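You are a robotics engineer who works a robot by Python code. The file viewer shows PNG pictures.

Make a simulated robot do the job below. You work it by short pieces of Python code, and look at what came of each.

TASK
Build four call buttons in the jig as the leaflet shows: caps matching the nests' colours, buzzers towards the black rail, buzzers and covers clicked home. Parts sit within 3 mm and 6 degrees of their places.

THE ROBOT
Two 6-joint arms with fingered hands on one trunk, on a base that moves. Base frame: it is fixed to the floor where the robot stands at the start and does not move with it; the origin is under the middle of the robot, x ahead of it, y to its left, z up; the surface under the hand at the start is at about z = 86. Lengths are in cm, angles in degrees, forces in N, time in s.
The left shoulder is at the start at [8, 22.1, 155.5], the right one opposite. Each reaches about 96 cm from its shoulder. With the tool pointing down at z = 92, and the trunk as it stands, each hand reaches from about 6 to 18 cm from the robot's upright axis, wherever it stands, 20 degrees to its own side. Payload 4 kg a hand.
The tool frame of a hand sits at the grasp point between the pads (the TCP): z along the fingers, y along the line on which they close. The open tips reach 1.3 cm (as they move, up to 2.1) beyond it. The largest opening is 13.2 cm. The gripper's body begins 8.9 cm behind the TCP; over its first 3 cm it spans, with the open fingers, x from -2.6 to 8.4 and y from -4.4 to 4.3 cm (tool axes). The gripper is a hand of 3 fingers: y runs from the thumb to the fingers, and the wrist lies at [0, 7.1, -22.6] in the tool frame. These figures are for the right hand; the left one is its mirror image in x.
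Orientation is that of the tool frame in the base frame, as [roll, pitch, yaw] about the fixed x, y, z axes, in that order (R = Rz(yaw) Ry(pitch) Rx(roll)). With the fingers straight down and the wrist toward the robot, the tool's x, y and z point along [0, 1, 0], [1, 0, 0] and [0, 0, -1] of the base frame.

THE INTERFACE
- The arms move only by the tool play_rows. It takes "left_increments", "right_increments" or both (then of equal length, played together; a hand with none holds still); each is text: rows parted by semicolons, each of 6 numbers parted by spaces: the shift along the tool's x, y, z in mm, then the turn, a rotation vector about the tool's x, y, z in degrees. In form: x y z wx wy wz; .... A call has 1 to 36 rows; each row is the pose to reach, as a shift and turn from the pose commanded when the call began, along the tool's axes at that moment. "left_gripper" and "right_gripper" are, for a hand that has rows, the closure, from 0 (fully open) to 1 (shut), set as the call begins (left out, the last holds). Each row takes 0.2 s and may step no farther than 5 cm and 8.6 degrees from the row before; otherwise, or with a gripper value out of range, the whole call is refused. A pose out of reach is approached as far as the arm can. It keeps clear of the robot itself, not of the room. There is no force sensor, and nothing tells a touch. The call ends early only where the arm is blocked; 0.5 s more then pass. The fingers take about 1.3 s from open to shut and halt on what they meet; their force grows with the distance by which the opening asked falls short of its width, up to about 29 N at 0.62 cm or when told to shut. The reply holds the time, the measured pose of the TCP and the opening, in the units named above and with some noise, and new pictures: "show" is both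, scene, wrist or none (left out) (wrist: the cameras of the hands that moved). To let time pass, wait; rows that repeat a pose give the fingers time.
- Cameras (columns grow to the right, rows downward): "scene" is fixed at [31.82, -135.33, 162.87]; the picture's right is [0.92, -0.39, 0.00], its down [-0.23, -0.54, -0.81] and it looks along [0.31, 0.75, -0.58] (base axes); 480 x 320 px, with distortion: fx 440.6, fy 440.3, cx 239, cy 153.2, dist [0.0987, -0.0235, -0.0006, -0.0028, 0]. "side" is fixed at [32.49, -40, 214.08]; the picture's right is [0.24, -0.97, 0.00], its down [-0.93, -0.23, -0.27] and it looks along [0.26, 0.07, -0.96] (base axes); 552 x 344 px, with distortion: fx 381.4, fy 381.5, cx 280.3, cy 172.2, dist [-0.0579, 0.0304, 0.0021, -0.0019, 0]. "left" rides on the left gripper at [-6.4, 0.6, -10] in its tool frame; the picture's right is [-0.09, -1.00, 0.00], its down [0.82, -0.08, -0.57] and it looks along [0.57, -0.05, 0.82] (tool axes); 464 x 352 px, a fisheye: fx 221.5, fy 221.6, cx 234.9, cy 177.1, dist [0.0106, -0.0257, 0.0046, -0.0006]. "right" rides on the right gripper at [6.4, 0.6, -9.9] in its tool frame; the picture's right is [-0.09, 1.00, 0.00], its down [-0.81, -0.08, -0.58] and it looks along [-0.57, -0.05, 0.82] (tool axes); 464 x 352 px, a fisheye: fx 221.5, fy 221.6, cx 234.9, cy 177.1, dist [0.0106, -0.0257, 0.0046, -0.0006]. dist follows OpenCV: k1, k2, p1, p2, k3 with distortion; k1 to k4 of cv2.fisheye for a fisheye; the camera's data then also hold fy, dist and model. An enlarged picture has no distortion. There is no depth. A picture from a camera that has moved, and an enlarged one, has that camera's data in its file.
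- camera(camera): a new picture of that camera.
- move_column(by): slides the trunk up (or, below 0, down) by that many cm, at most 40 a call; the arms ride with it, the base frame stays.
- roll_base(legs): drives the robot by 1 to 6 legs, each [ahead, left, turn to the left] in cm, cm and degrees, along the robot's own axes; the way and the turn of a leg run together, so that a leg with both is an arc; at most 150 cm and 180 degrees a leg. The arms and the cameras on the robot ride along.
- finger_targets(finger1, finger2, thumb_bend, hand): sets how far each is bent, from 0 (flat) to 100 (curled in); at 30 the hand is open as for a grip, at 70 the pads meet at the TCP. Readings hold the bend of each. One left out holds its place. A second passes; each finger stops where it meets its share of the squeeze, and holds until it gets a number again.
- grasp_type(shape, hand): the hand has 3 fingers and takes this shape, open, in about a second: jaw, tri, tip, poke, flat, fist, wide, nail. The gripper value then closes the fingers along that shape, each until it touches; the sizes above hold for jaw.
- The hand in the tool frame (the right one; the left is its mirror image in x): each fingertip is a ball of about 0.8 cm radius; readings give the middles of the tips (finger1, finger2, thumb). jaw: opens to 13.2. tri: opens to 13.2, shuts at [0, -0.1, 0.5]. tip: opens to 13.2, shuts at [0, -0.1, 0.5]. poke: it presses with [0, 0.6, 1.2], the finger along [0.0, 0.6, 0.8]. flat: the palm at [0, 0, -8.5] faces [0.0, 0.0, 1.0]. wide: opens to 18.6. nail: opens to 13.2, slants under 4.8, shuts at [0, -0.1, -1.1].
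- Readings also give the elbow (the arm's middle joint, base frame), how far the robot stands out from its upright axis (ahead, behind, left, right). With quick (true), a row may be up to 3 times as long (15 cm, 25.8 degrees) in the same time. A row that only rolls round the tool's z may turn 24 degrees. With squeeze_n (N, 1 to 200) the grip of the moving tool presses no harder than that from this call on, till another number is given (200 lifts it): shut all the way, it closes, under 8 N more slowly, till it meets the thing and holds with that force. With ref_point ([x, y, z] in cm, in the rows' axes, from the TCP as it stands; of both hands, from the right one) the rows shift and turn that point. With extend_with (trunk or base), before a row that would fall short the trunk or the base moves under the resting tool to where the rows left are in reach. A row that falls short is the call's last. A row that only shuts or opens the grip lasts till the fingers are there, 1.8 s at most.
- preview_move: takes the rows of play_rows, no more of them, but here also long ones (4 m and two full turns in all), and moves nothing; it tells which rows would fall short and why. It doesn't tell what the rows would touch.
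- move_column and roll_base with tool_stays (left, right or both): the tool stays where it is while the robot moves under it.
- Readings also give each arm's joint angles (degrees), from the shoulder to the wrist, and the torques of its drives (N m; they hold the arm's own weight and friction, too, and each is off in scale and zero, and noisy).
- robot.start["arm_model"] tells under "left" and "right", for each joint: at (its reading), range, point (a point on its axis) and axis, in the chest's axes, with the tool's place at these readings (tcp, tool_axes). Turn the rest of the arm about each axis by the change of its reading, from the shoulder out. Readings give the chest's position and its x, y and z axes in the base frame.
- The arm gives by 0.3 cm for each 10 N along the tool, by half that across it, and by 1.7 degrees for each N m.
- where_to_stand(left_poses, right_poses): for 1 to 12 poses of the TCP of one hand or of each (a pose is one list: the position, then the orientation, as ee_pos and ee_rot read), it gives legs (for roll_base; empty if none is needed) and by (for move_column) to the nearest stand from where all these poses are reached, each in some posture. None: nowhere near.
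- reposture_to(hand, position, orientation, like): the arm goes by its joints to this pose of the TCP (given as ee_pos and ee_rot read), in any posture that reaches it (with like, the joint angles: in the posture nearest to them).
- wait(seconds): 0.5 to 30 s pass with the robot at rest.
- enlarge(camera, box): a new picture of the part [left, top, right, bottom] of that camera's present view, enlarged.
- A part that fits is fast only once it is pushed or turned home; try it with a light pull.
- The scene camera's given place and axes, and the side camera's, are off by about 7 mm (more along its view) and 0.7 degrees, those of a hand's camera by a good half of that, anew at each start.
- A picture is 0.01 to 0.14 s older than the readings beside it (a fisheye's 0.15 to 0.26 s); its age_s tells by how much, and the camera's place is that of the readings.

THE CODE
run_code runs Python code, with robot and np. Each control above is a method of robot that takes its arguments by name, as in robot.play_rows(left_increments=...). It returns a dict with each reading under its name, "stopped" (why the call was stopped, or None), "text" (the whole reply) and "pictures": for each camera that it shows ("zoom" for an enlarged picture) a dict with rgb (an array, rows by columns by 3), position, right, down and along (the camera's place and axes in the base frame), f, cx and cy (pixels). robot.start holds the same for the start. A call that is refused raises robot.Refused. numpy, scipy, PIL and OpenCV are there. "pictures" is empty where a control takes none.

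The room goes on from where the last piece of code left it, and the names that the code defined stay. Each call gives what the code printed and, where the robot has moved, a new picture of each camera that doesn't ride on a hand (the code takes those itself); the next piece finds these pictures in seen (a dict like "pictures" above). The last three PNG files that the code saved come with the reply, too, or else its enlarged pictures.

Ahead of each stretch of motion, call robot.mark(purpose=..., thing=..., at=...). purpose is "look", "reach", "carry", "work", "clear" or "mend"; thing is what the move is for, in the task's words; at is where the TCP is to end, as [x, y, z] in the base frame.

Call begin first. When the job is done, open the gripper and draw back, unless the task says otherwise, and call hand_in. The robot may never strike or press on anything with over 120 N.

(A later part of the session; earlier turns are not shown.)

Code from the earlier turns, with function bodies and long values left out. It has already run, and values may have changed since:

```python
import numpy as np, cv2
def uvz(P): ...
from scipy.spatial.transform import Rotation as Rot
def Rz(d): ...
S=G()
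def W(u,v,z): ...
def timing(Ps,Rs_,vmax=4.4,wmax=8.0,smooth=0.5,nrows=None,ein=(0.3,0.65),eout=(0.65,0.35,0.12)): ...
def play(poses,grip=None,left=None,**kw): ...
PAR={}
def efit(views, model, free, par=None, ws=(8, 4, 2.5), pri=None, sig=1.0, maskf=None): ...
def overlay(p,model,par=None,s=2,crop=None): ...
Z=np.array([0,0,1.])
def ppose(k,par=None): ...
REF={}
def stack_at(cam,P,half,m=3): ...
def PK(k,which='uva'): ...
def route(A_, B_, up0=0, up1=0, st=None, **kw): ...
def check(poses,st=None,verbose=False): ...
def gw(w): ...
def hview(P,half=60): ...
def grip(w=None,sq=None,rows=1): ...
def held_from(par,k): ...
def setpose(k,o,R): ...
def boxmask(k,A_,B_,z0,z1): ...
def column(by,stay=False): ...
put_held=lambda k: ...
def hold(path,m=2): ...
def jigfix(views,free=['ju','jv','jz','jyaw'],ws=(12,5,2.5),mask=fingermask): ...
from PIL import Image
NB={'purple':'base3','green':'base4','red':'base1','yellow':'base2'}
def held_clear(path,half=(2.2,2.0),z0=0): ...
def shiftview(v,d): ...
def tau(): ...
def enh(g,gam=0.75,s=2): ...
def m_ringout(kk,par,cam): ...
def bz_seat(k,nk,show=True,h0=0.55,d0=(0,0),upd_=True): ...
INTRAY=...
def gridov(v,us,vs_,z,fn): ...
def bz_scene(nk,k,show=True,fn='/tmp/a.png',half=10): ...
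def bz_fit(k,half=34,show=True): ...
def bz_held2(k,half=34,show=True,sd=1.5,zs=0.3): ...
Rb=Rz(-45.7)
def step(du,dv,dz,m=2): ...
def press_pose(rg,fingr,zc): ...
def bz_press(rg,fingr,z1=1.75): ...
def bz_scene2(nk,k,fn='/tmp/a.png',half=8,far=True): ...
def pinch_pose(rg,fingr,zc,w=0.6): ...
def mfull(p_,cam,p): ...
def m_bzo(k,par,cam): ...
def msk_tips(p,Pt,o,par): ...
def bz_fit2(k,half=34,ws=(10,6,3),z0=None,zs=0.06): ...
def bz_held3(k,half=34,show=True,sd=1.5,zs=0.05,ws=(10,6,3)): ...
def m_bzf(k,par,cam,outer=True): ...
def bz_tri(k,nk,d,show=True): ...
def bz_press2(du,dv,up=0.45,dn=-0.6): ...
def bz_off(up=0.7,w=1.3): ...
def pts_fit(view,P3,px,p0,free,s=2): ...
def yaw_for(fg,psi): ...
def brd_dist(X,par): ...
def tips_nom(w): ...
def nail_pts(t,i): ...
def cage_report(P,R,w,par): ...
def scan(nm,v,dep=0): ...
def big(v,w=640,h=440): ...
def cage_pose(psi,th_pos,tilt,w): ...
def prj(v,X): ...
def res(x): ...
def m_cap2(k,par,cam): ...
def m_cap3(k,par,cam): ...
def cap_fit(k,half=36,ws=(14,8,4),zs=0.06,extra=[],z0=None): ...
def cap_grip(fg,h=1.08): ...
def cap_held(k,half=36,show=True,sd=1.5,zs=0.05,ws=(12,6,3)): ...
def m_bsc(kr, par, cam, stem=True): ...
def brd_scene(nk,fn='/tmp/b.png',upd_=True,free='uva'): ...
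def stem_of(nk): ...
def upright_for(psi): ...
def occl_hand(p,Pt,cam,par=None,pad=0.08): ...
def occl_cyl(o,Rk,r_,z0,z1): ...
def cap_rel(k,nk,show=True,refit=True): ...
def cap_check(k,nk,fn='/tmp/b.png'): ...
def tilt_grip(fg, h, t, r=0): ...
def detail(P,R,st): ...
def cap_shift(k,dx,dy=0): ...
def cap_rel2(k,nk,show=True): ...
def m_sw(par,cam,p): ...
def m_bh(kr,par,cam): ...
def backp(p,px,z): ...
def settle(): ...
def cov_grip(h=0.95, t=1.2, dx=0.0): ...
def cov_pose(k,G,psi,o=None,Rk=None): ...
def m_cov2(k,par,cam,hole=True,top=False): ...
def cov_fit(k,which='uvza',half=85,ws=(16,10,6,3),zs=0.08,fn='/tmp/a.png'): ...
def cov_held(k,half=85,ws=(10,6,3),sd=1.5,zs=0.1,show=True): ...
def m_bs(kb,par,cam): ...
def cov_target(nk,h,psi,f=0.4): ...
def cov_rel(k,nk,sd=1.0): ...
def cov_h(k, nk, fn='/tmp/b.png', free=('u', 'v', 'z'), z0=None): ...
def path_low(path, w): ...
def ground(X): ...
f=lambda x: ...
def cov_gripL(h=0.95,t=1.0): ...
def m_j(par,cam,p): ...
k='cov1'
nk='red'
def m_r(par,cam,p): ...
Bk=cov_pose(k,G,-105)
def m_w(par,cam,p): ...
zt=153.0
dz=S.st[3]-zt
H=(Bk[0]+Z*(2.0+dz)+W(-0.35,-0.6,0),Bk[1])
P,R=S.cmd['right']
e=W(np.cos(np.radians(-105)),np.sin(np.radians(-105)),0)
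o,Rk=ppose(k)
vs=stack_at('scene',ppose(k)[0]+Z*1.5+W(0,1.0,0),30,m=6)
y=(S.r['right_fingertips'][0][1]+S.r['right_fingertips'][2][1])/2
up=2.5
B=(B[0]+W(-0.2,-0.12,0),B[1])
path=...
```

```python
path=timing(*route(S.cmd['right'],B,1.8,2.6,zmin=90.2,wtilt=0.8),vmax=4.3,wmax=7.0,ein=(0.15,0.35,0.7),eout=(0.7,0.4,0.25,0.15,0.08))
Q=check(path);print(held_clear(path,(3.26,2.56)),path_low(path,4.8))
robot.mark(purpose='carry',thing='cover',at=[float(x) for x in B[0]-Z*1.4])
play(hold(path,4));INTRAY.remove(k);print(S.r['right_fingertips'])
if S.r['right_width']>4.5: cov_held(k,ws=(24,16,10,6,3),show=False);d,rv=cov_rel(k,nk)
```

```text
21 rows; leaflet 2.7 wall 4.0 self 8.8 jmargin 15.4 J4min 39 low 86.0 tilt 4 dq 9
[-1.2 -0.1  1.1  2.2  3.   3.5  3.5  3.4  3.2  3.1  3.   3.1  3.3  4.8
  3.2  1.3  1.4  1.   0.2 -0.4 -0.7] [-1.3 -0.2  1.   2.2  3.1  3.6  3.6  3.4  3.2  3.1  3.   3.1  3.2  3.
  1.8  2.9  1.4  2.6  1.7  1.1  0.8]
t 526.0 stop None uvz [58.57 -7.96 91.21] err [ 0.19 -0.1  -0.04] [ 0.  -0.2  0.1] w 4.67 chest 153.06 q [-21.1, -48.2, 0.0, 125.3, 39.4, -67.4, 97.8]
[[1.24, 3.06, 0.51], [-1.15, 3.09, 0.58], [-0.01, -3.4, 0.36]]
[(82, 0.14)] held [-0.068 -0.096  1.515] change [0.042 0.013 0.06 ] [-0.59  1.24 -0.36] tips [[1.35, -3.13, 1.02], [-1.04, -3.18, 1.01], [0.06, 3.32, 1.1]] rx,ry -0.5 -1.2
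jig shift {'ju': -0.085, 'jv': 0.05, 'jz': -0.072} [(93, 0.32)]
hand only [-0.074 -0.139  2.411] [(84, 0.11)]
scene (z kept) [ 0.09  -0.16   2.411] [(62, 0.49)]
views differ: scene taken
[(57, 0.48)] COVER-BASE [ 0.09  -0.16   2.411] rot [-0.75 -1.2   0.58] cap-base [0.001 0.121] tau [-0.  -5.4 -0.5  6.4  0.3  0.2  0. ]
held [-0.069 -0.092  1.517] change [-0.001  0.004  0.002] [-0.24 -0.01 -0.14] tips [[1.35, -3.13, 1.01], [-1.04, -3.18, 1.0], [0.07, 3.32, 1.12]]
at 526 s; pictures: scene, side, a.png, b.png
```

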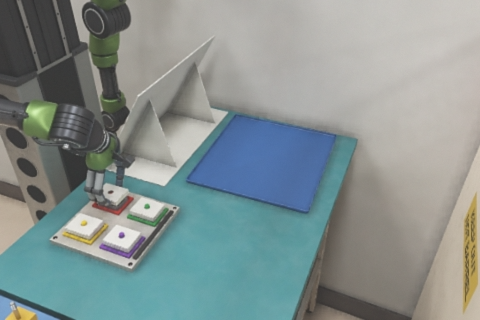

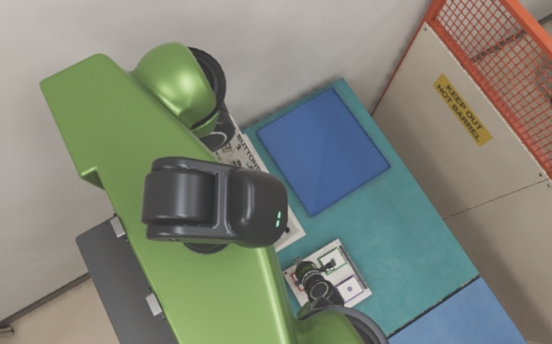

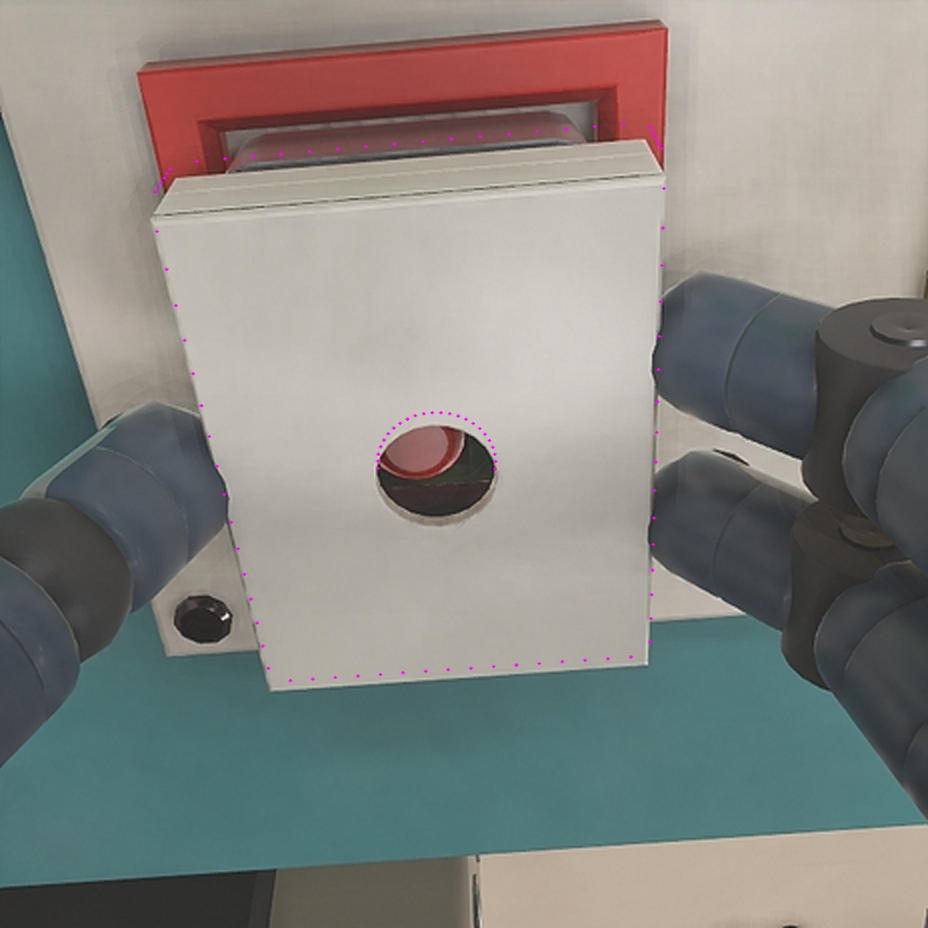

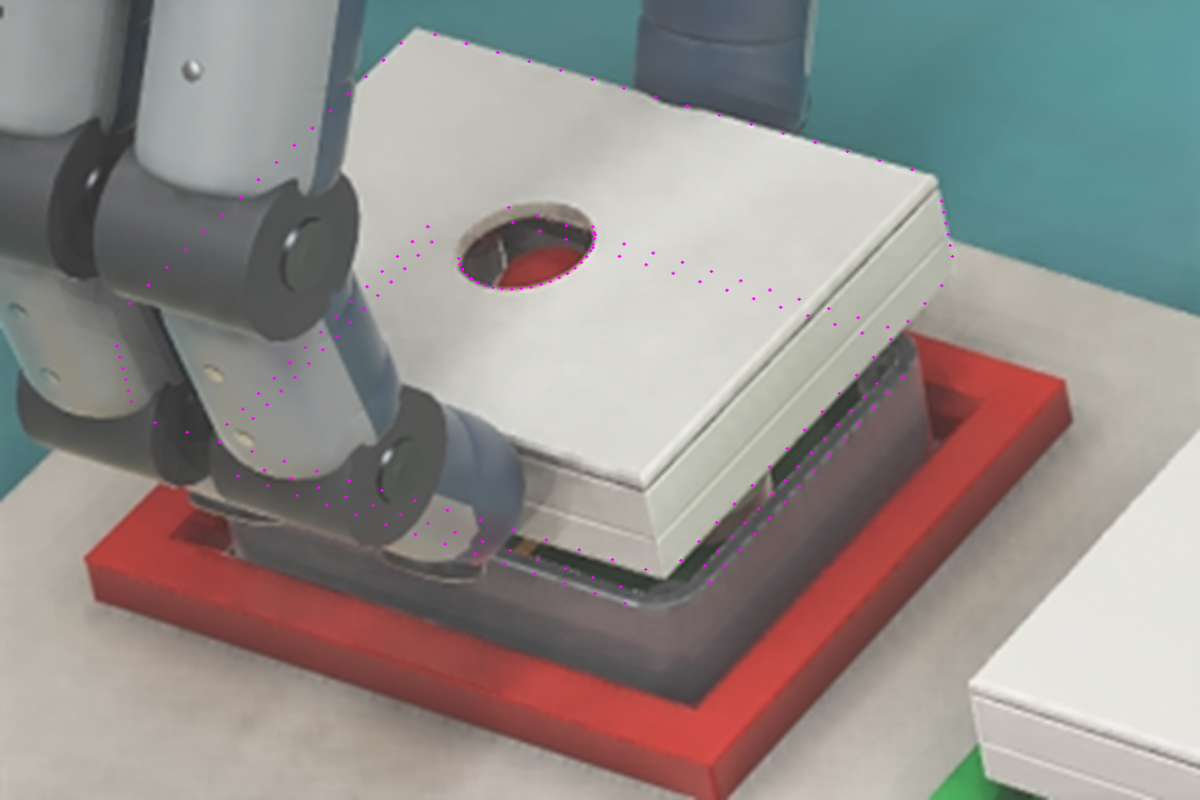

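```python
print(k,nk,S.cmd['right'][0],uvz(S.cmd['right'][0]))
P,R=S.cmd['right']
du,dv=-0.05,0.13
robot.mark(purpose='carry',thing='cover for the red button',at=[float(x) for x in (P+W(du,dv,-1.38))])
play(hold([(P+W(du,dv,-0.3),R),(P+W(du,dv,-0.66),R)],3))
d,rv=cov_rel(k,nk)
print(d,rv)
```

```text
cov1 red [ 35.01784917 -47.38189245  91.24926785] [58.36787726 -8.03021774 91.24926785]
t 527.1 stop None uvz [58.58 -7.82 90.65] err [ 0.24 -0.13  0.06] [-0.  -0.3  0.1] w 4.67 chest 153.06 q [-21.8, -47.8, 0.0, 124.1, 39.5, -66.3, 97.8]
jig shift {'ju': -0.234, 'jv': 0.029, 'jz': -0.022} [(92, 0.41)]
hand only [0.026 0.017 1.706] [(81, 0.12)]
scene (z kept) [4.700e-02 1.000e-03 1.706e+00] [(61, 0.44)]
[(82, 0.16), (54, 0.4)] COVER-BASE [0.017 0.019 1.689] rot [-0.46 -0.99  0.39] cap-base [0.001 0.121] tau [ 0.1 -5.2 -0.4  6.3  0.3  0.2  0. ]
held [-0.074 -0.098  1.528] change [-0.005 -0.006  0.011] [ 0.28 -0.16  0.11] tips [[1.36, -3.13, 1.04], [-1.04, -3.18, 1.02], [0.07, 3.32, 1.11]]
[0.01743831 0.0185306  1.68938046] [-0.46416158 -0.98565855  0.389976  ]
at 527 s; pictures: scene, side, a.png, b.png
```

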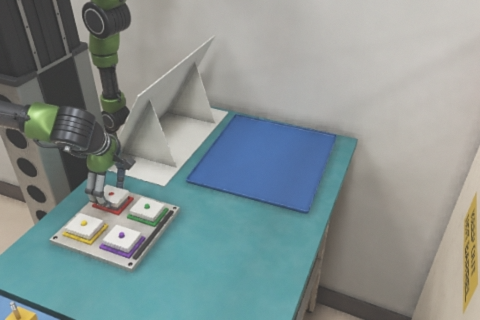

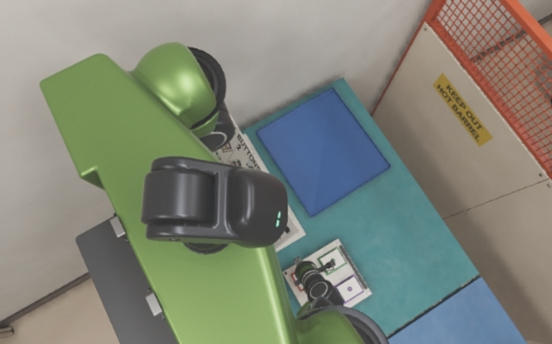

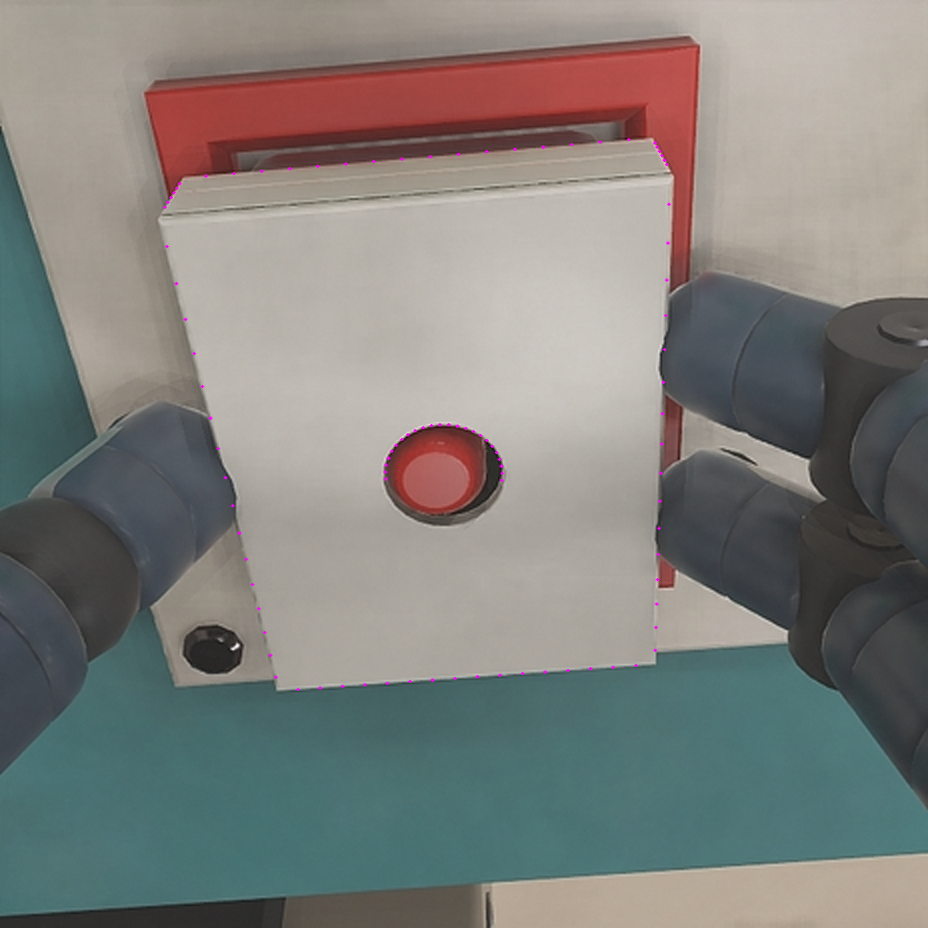

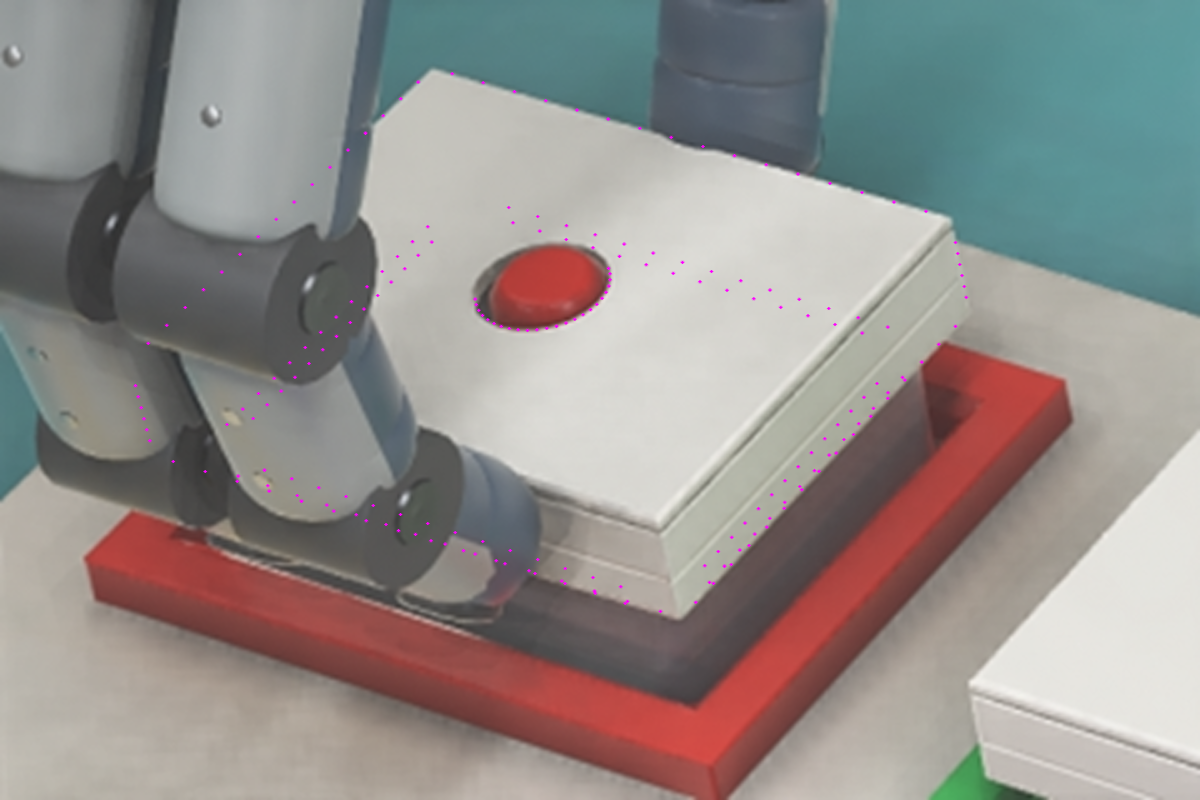

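```python
P,R=S.cmd['right']
du,dv=-0.015,0.0
play(hold([(P+W(du,dv,-0.35),R),(P+W(du,dv,-0.72),R)],3))
d,rv=cov_rel(k,nk,sd=2)
print(d,rv)
```

```text
t 528.1 stop None uvz [58.61 -7.78 90.07] err [ 0.3  -0.14  0.2 ] [-0.  -0.3  0.1] w 4.67 chest 153.07 q [-22.2, -47.4, 0.0, 122.8, 39.7, -65.5, 97.7]
jig shift {'ju': -0.265, 'jv': -0.036, 'jz': -0.113} [(78, 0.39)]
hand only [0.009 0.038 1.226] [(79, 0.27)]
scene (z kept) [ 0.044 -0.032  1.226] [(59, 0.36)]
[(78, 0.3), (52, 0.34)] COVER-BASE [-0.003  0.044  1.195] rot [-0.24  2.21  0.16] cap-base [0.001 0.121] tau [ 0.2 -5.2 -0.4  5.7  0.5  0.1  0. ]
held [-0.113 -0.056  1.395] change [-0.039  0.041 -0.133] [ 0.28 -3.24  0.2 ] tips [[1.29, -3.22, 1.03], [-1.16, -3.12, 0.83], [0.06, 3.28, 0.99]]
[-0.00313703  0.04421844  1.19537259] [-0.23575121  2.21025975  0.16071388]
at 528 s; pictures: scene, side, a.png, b.png
```

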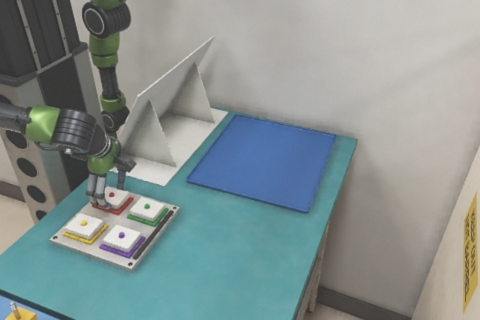

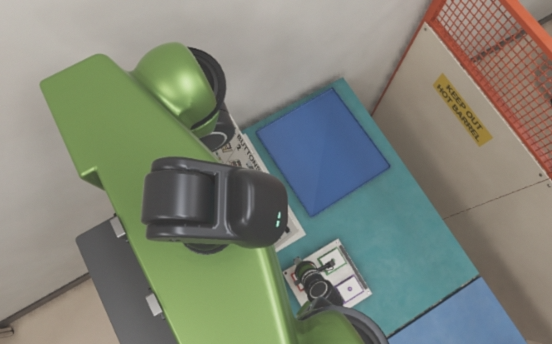

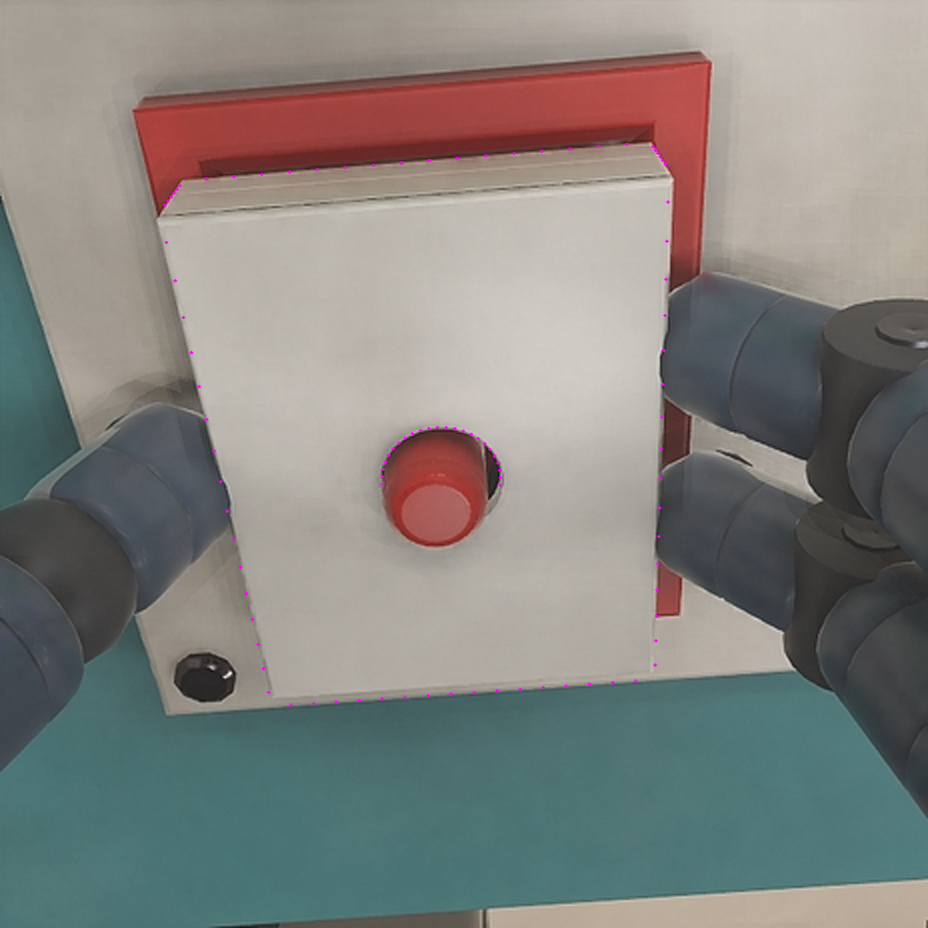

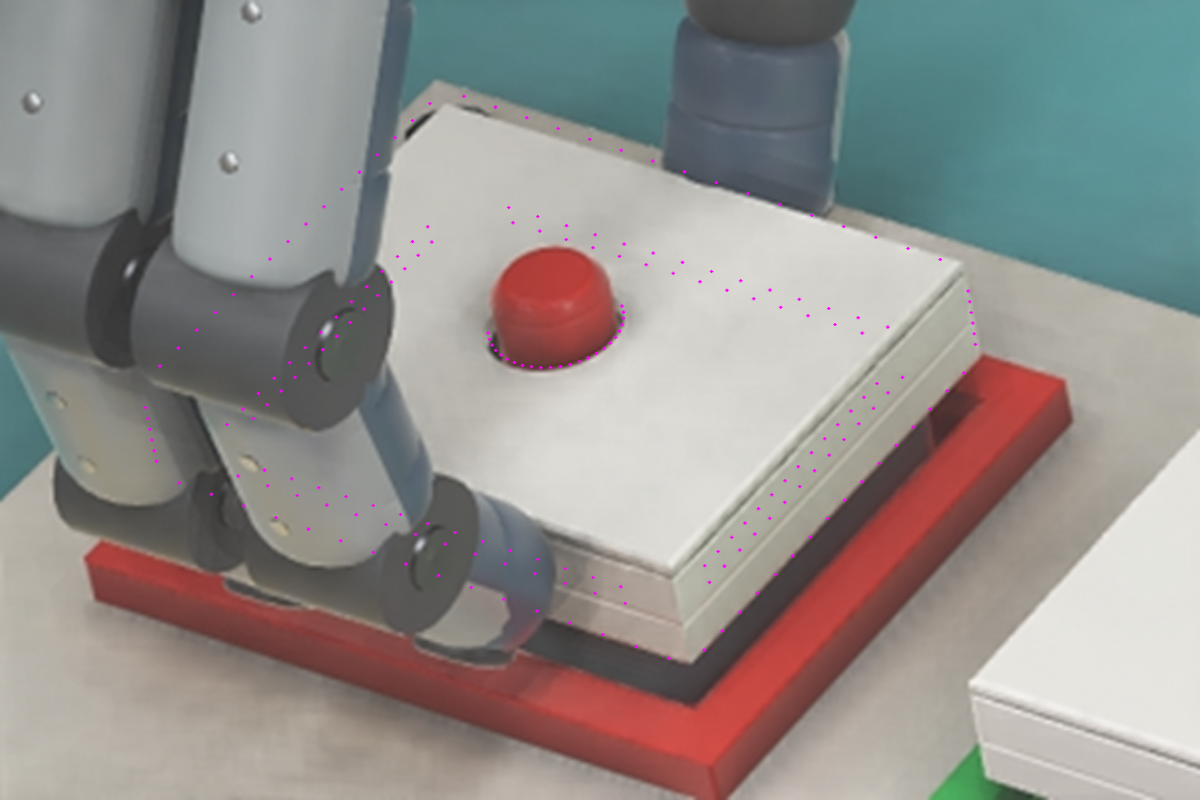

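```python
d,rv=cov_rel(k,nk)
print(d,rv)
```

```text
jig shift {'ju': -0.267, 'jv': -0.036, 'jz': -0.113} [(77, 0.4)]
hand only [0.012 0.029 1.228] [(82, 0.25)]
scene (z kept) [ 0.043 -0.046  1.228] [(58, 0.35)]
[(75, 0.3), (55, 0.42)] COVER-BASE [-0.002  0.043  1.196] rot [-0.2   2.18  0.15] cap-base [0.001 0.121] tau [ 0.2 -5.2 -0.4  5.7  0.5  0.1  0. ]
held [-0.113 -0.055  1.393] change [ 0.     0.001 -0.001] [0.03 0.03 0.01] tips [[1.29, -3.22, 1.03], [-1.16, -3.12, 0.83], [0.06, 3.28, 0.99]]
[-0.00167882  0.0429578   1.19621751] [-0.20399732  2.17988924  0.15128815]
at 528 s; pictures: a.png, b.png
```

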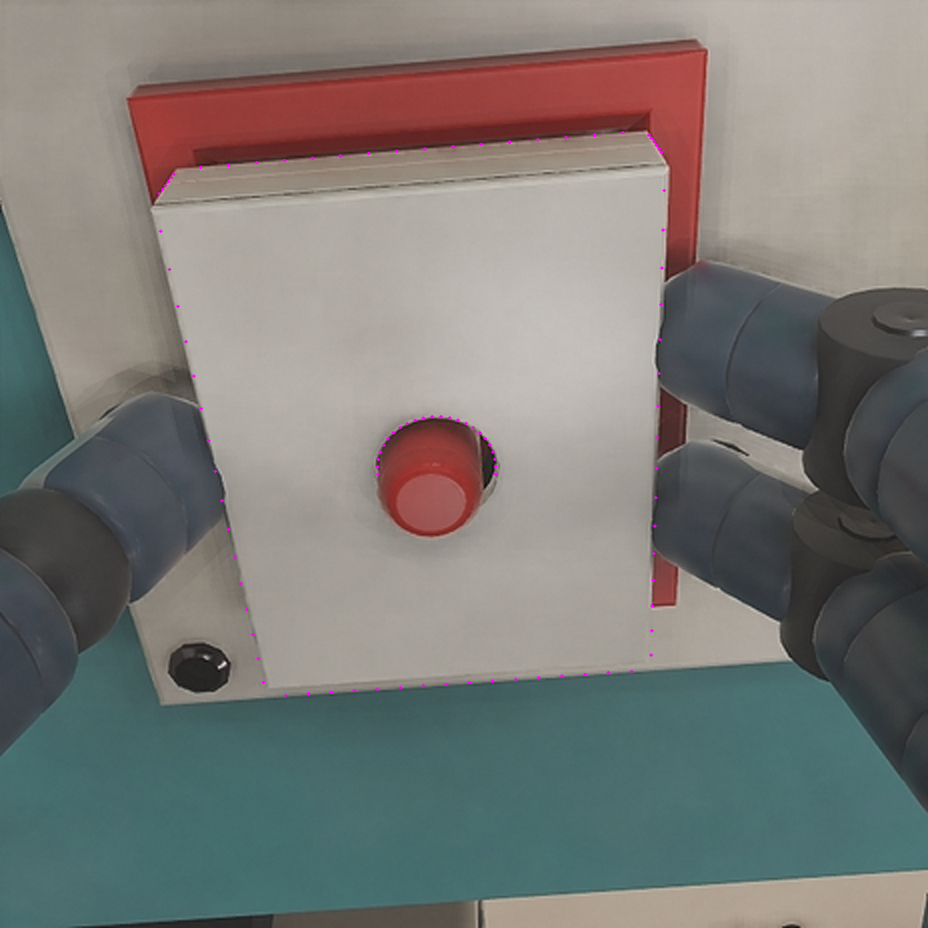

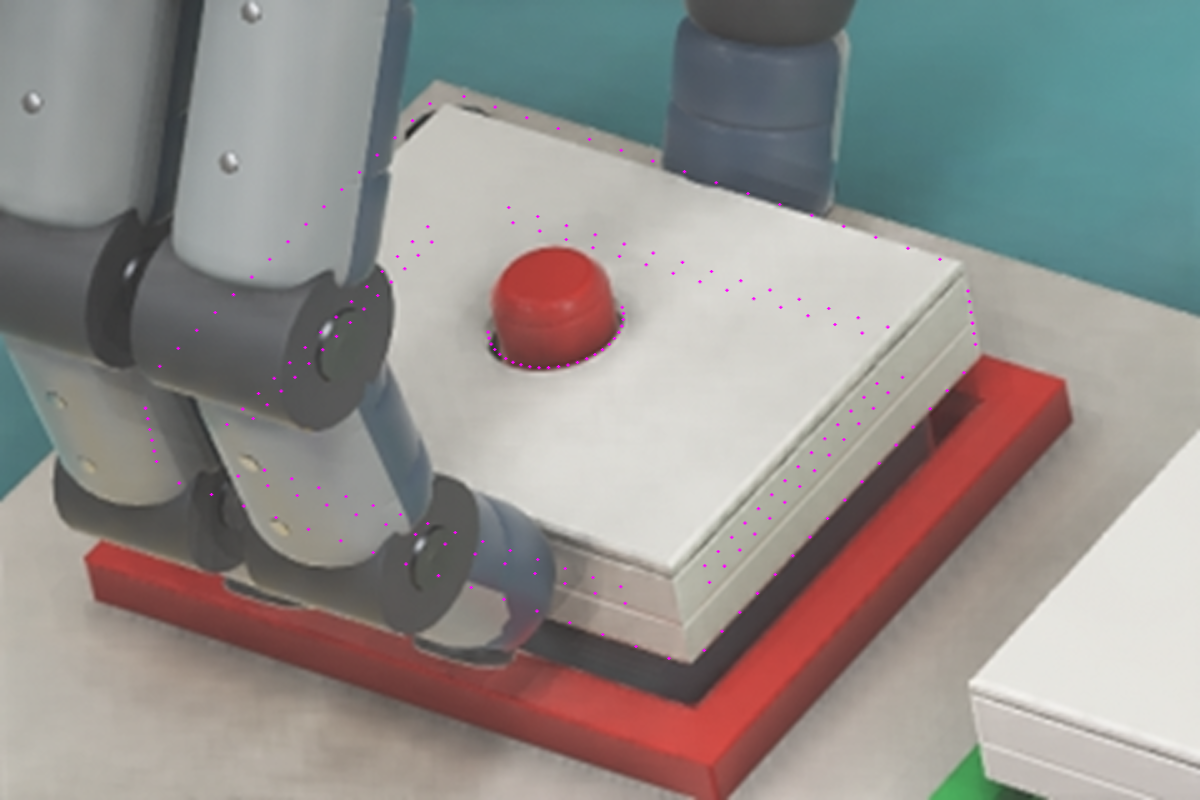

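```python
kb=NB[nk];put_held(k)
print({x:round(PAR[k+'_'+x],3) for x in ['u','v','z','a','rx','ry']})
bm=boxmask(k,3.36,2.66,-0.05,1.4)
mk=lambda p,Pt,cam,par:bm(p,Pt,cam,par)&occl_hand(p,Pt,cam,pad=0.15)
aw=hview(ppose(kb)[0]+Z*1.2,125);pj=jigfix([aw],['ju','jv','jz'],mask=mk);dj=W(*[pj['j'+x]-PAR['j'+x] for x in 'uvz'])
az=hview(ppose(k)[0]+Z*0.8,85);vs=stack_at('scene',ppose(kb)[0]+Z*2.4,25,m=8);vs2=shiftview(vs,-dj)
REF[k]=ppose(k);mdl=lambda par,cam,p:m_cov2(k,par,cam)
oc=uvz(ppose(k)[0])
def mh2(p,Pt,cam,par):
    uu=(Pt@Rb)[:,0] if Pt.ndim==2 else None
    return occl_hand(p,Pt,cam,pad=0.15)&(uu>oc[0]-2.9)
print((ppose(k)[0]@Rb).round(2),oc.round(2))
p0=dict(PAR);p0[k+'_rx']=0;p0[k+'_ry']=0;p0[k+'_z']-=0.07
f=PK(k,['u','v','z','a','rx','ry'])
par,_=efit([az,vs2],mdl,f,par=p0,ws=(6,4,3),maskf=mh2,pri={k+'_rx':(0,2),k+'_ry':(0,2)})
ob,Rbs=ppose(kb);ob=ob+dj
o,Rk=ppose(k,par);Rr=Rbs.T@Rk;Rr=Rr if Rr[0,0]>0 else Rr@Rz(180);rv=np.degrees(Rot.from_matrix(Rr).as_rotvec());d=Rbs.T@(o-ob)
print(efit.info,d.round(3),rv.round(2))
Image.fromarray(overlay(az,mdl,par,2)).save('/tmp/a.png');Image.fromarray(overlay(vs2,mdl,par,2.5)).save('/tmp/b.png');REF.pop(k)
parc=par
```

```text
{'u': np.float64(58.186), 'v': np.float64(-7.881), 'z': np.float64(88.475), 'a': np.float64(0.216), 'rx': np.float64(-0.201), 'ry': np.float64(2.18)}
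jig shift {'ju': -0.267, 'jv': -0.036, 'jz': -0.114} [(79, 0.41)]
[58.19 -7.88 88.48] [58.19 -7.88 88.48]
[(61, 0.25), (52, 0.45)] [0.015 0.046 1.124] [-0.27  0.03  0.16]
at 528 s; pictures: a.png, b.png
```

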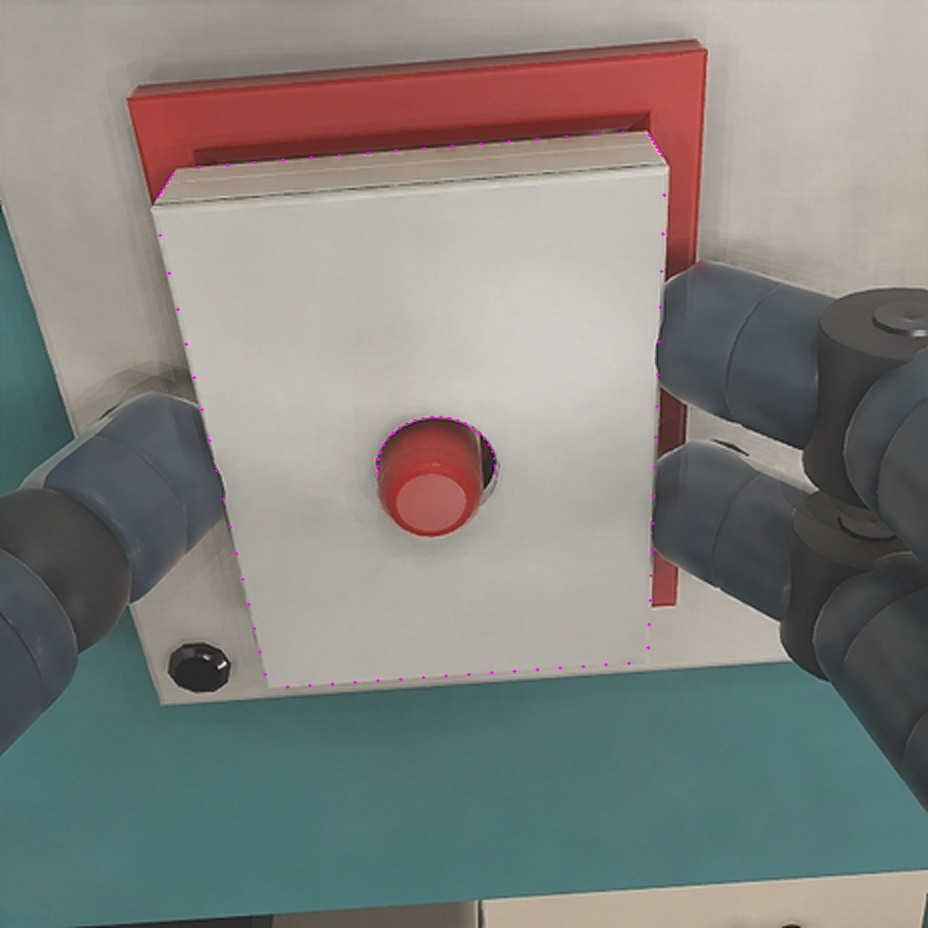

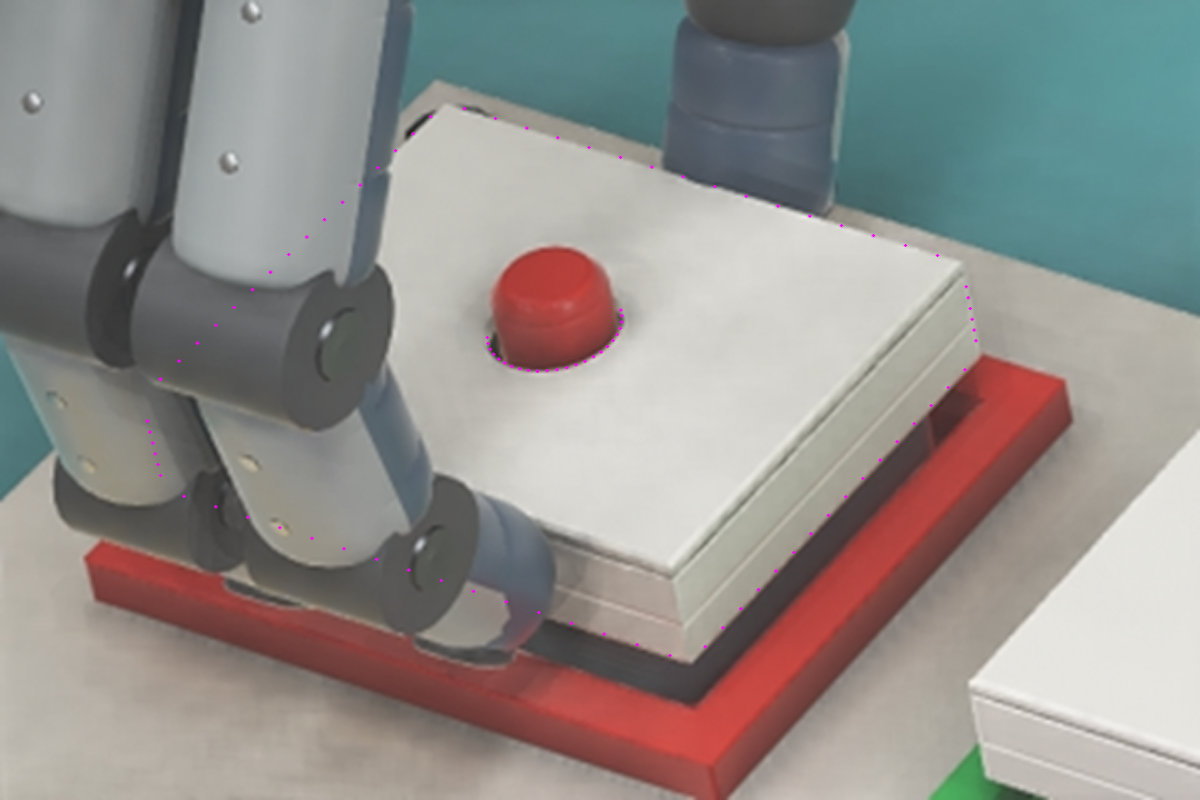

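```python
S.held=held_from(parc,k)
def cov_rel2(k,nk):
    kb=NB[nk];put_held(k);S.dj=np.zeros(3)
    bm=boxmask(k,3.36,2.66,-0.05,1.4)
    mk=lambda p,Pt,cam,par:bm(p,Pt,cam,par)&occl_hand(p,Pt,cam,pad=0.15)
    aw=hview(ppose(kb)[0]+Z*1.2,125);pj=jigfix([aw],['ju','jv','jz'],mask=mk);dj=W(*[pj['j'+x]-PAR['j'+x] for x in 'uvz'])
    az=hview(ppose(k)[0]+Z*0.8,85);vs=stack_at('scene',ppose(kb)[0]+Z*2.4,25,m=8);vs2=shiftview(vs,-dj)
    REF[k]=ppose(k);mdl=lambda par,cam,p:m_cov2(k,par,cam);oc=uvz(ppose(k)[0])
    mh2=lambda p,Pt,cam,par:occl_hand(p,Pt,cam,pad=0.15)&((Pt@Rb)[:,0]>oc[0]-2.9)
    f=PK(k,['u','v','z','a','rx','ry'])
    ph,_=efit([az],mdl,f,ws=(14,8,4,3),maskf=mh2,pri={k+'_rx':(PAR[k+'_rx'],0.7),k+'_ry':(PAR[k+'_ry'],0.7),k+'_z':(PAR[k+'_z'],0.1)})
    par,_=efit([az,vs2],mdl,f,par=ph,ws=(6,4,3),maskf=mh2,pri={k+'_rx':(PAR[k+'_rx'],2),k+'_ry':(PAR[k+'_ry'],2)})
    ob,Rbs=ppose(kb);ob=ob+dj
    o,Rk=ppose(k,par);Rr=Rbs.T@Rk;Rr=Rr if Rr[0,0]>0 else Rr@Rz(180);rv=np.degrees(Rot.from_matrix(Rr).as_rotvec());d=Rbs.T@(o-ob)
    print(efit.info,'COVER-BASE',d.round(3),rv.round(2),'tau',tau());S.held=held_from(par,k)
    Image.fromarray(overlay(az,mdl,par,2)).save('/tmp/a.png');Image.fromarray(overlay(vs2,mdl,par,2.5)).save('/tmp/b.png');REF.pop(k)
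    return d,rv,vs
vs_rest=vs
P,R=S.cmd['right']
robot.mark(purpose='work',thing='cover of the red button: press home',at=[float(x) for x in (P-Z*0.6)])
play(hold([(P,R),(P-Z*0.18,R),(P-Z*0.4,R),(P-Z*0.6,R)],2),grip=gw(3.7),squeeze_n=18)
S.held=(S.held[0]-np.array([0,0,0.0]),S.held[1])
d,rv,vs_press=cov_rel2(k,nk)
```

```text
t 529.7 stop None uvz [58.6  -7.72 89.66] err [ 0.33 -0.09  0.39] [-0.2 -0.1  0.1] w 4.67 chest 153.08 q [-22.5, -47.2, 0.0, 122.3, 39.7, -65.0, 97.6]
jig shift {'ju': -0.259, 'jv': -0.047, 'jz': -0.436} [(68, 0.32)]
[(59, 0.33), (50, 0.41)] COVER-BASE [-0.    0.    1.01] [0.09 0.5  0.16] tau [ 0.2 -5.2 -0.4  3.9  0.2  0.2 -0. ]
at 530 s; pictures: scene, side, a.png, b.png
```

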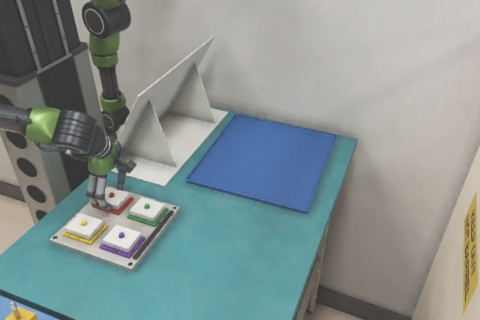

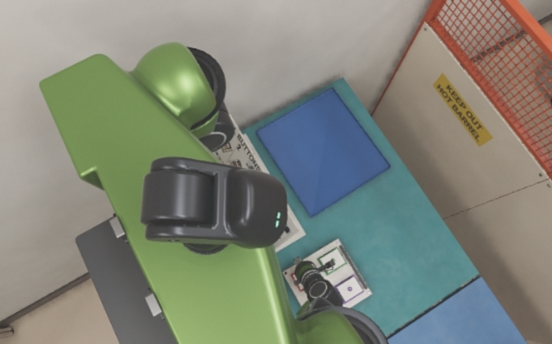

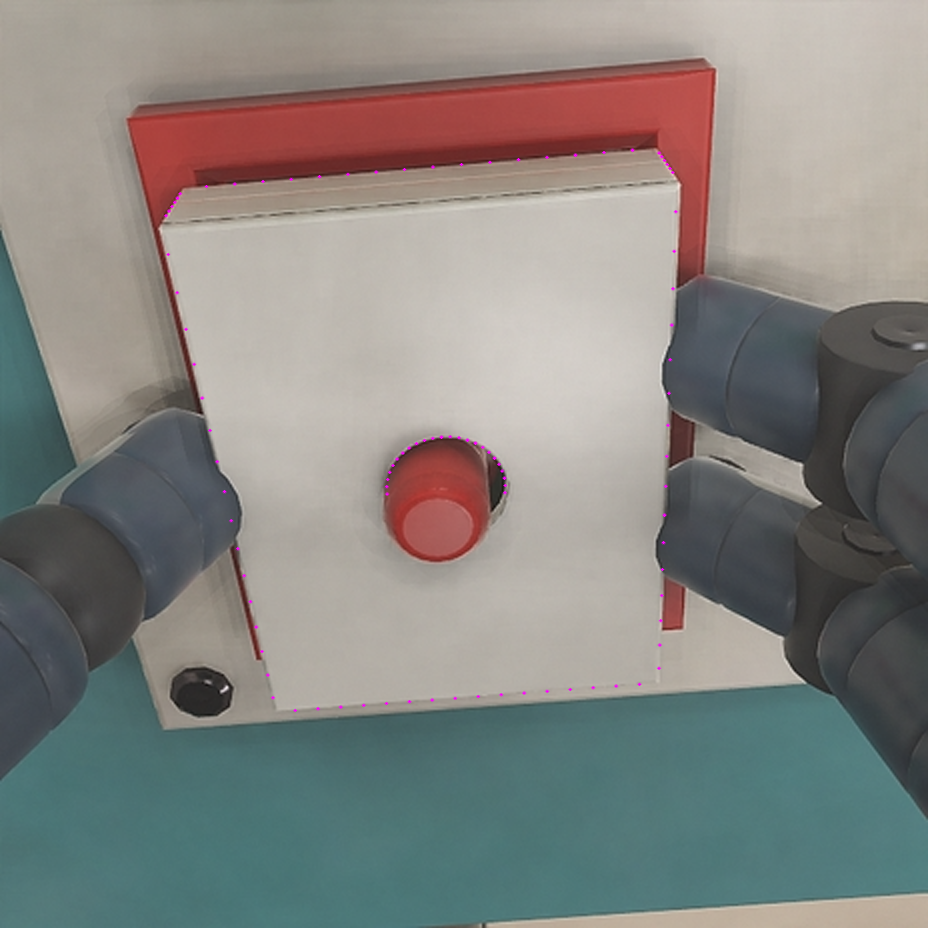

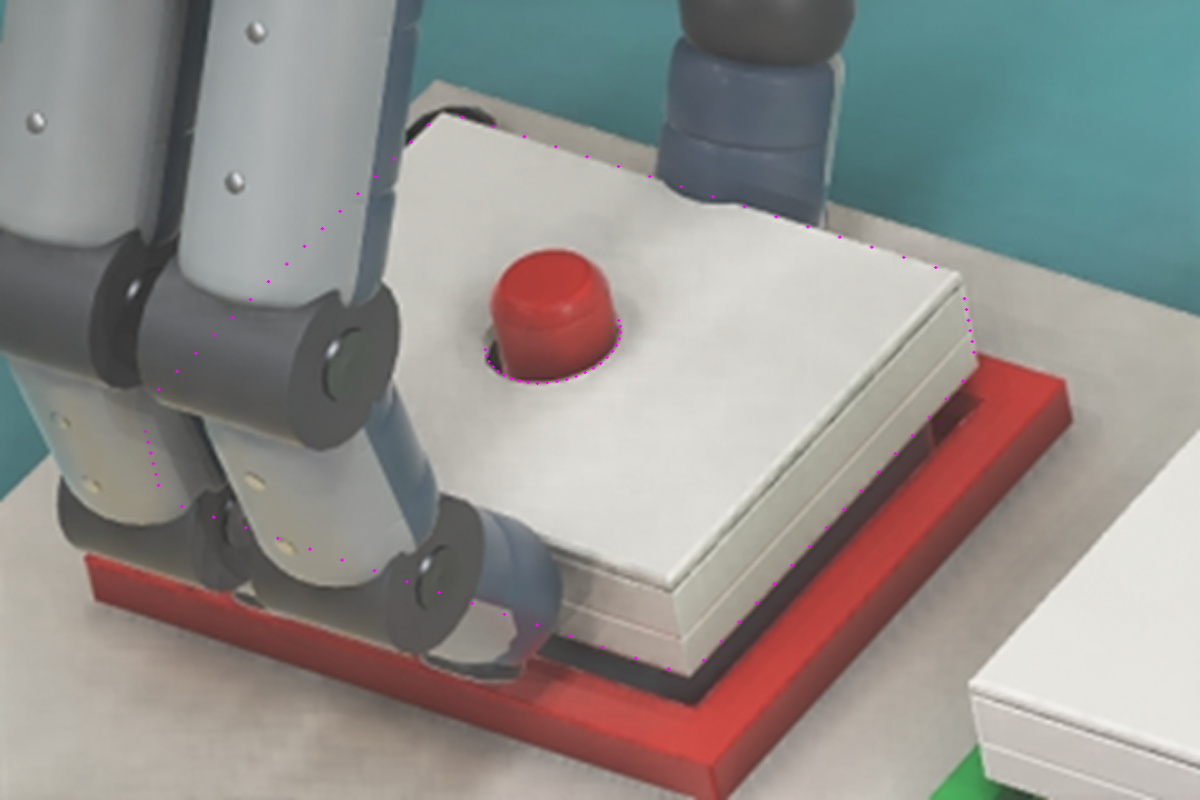

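```python
P,R=S.cmd['right']
robot.mark(purpose='work',thing='cover of the red button: light pull to check',at=[float(x) for x in (P+Z*0.88)])
play(hold([(P+Z*0.45,R),(P+Z*0.88,R)],3))
d,rv,vs_pull=cov_rel2(k,nk)
```

```text
t 530.8 stop None uvz [58.58 -7.81 90.23] err [ 0.25 -0.14  0.08] [-0.1 -0.1  0.1] w 4.67 chest 153.06 q [-22.3, -47.5, 0.0, 123.3, 39.5, -65.6, 98.0]
jig shift {'ju': -0.289, 'jv': -0.022, 'jz': -0.042} [(85, 0.34)]
[(58, 0.16), (47, 0.4)] COVER-BASE [ 0.026 -0.008  1.409] [0.33 0.96 0.18] tau [ 0.3 -5.1 -0.5  6.9  0.8  0.1  0. ]
at 531 s; pictures: scene, side, a.png, b.png
```

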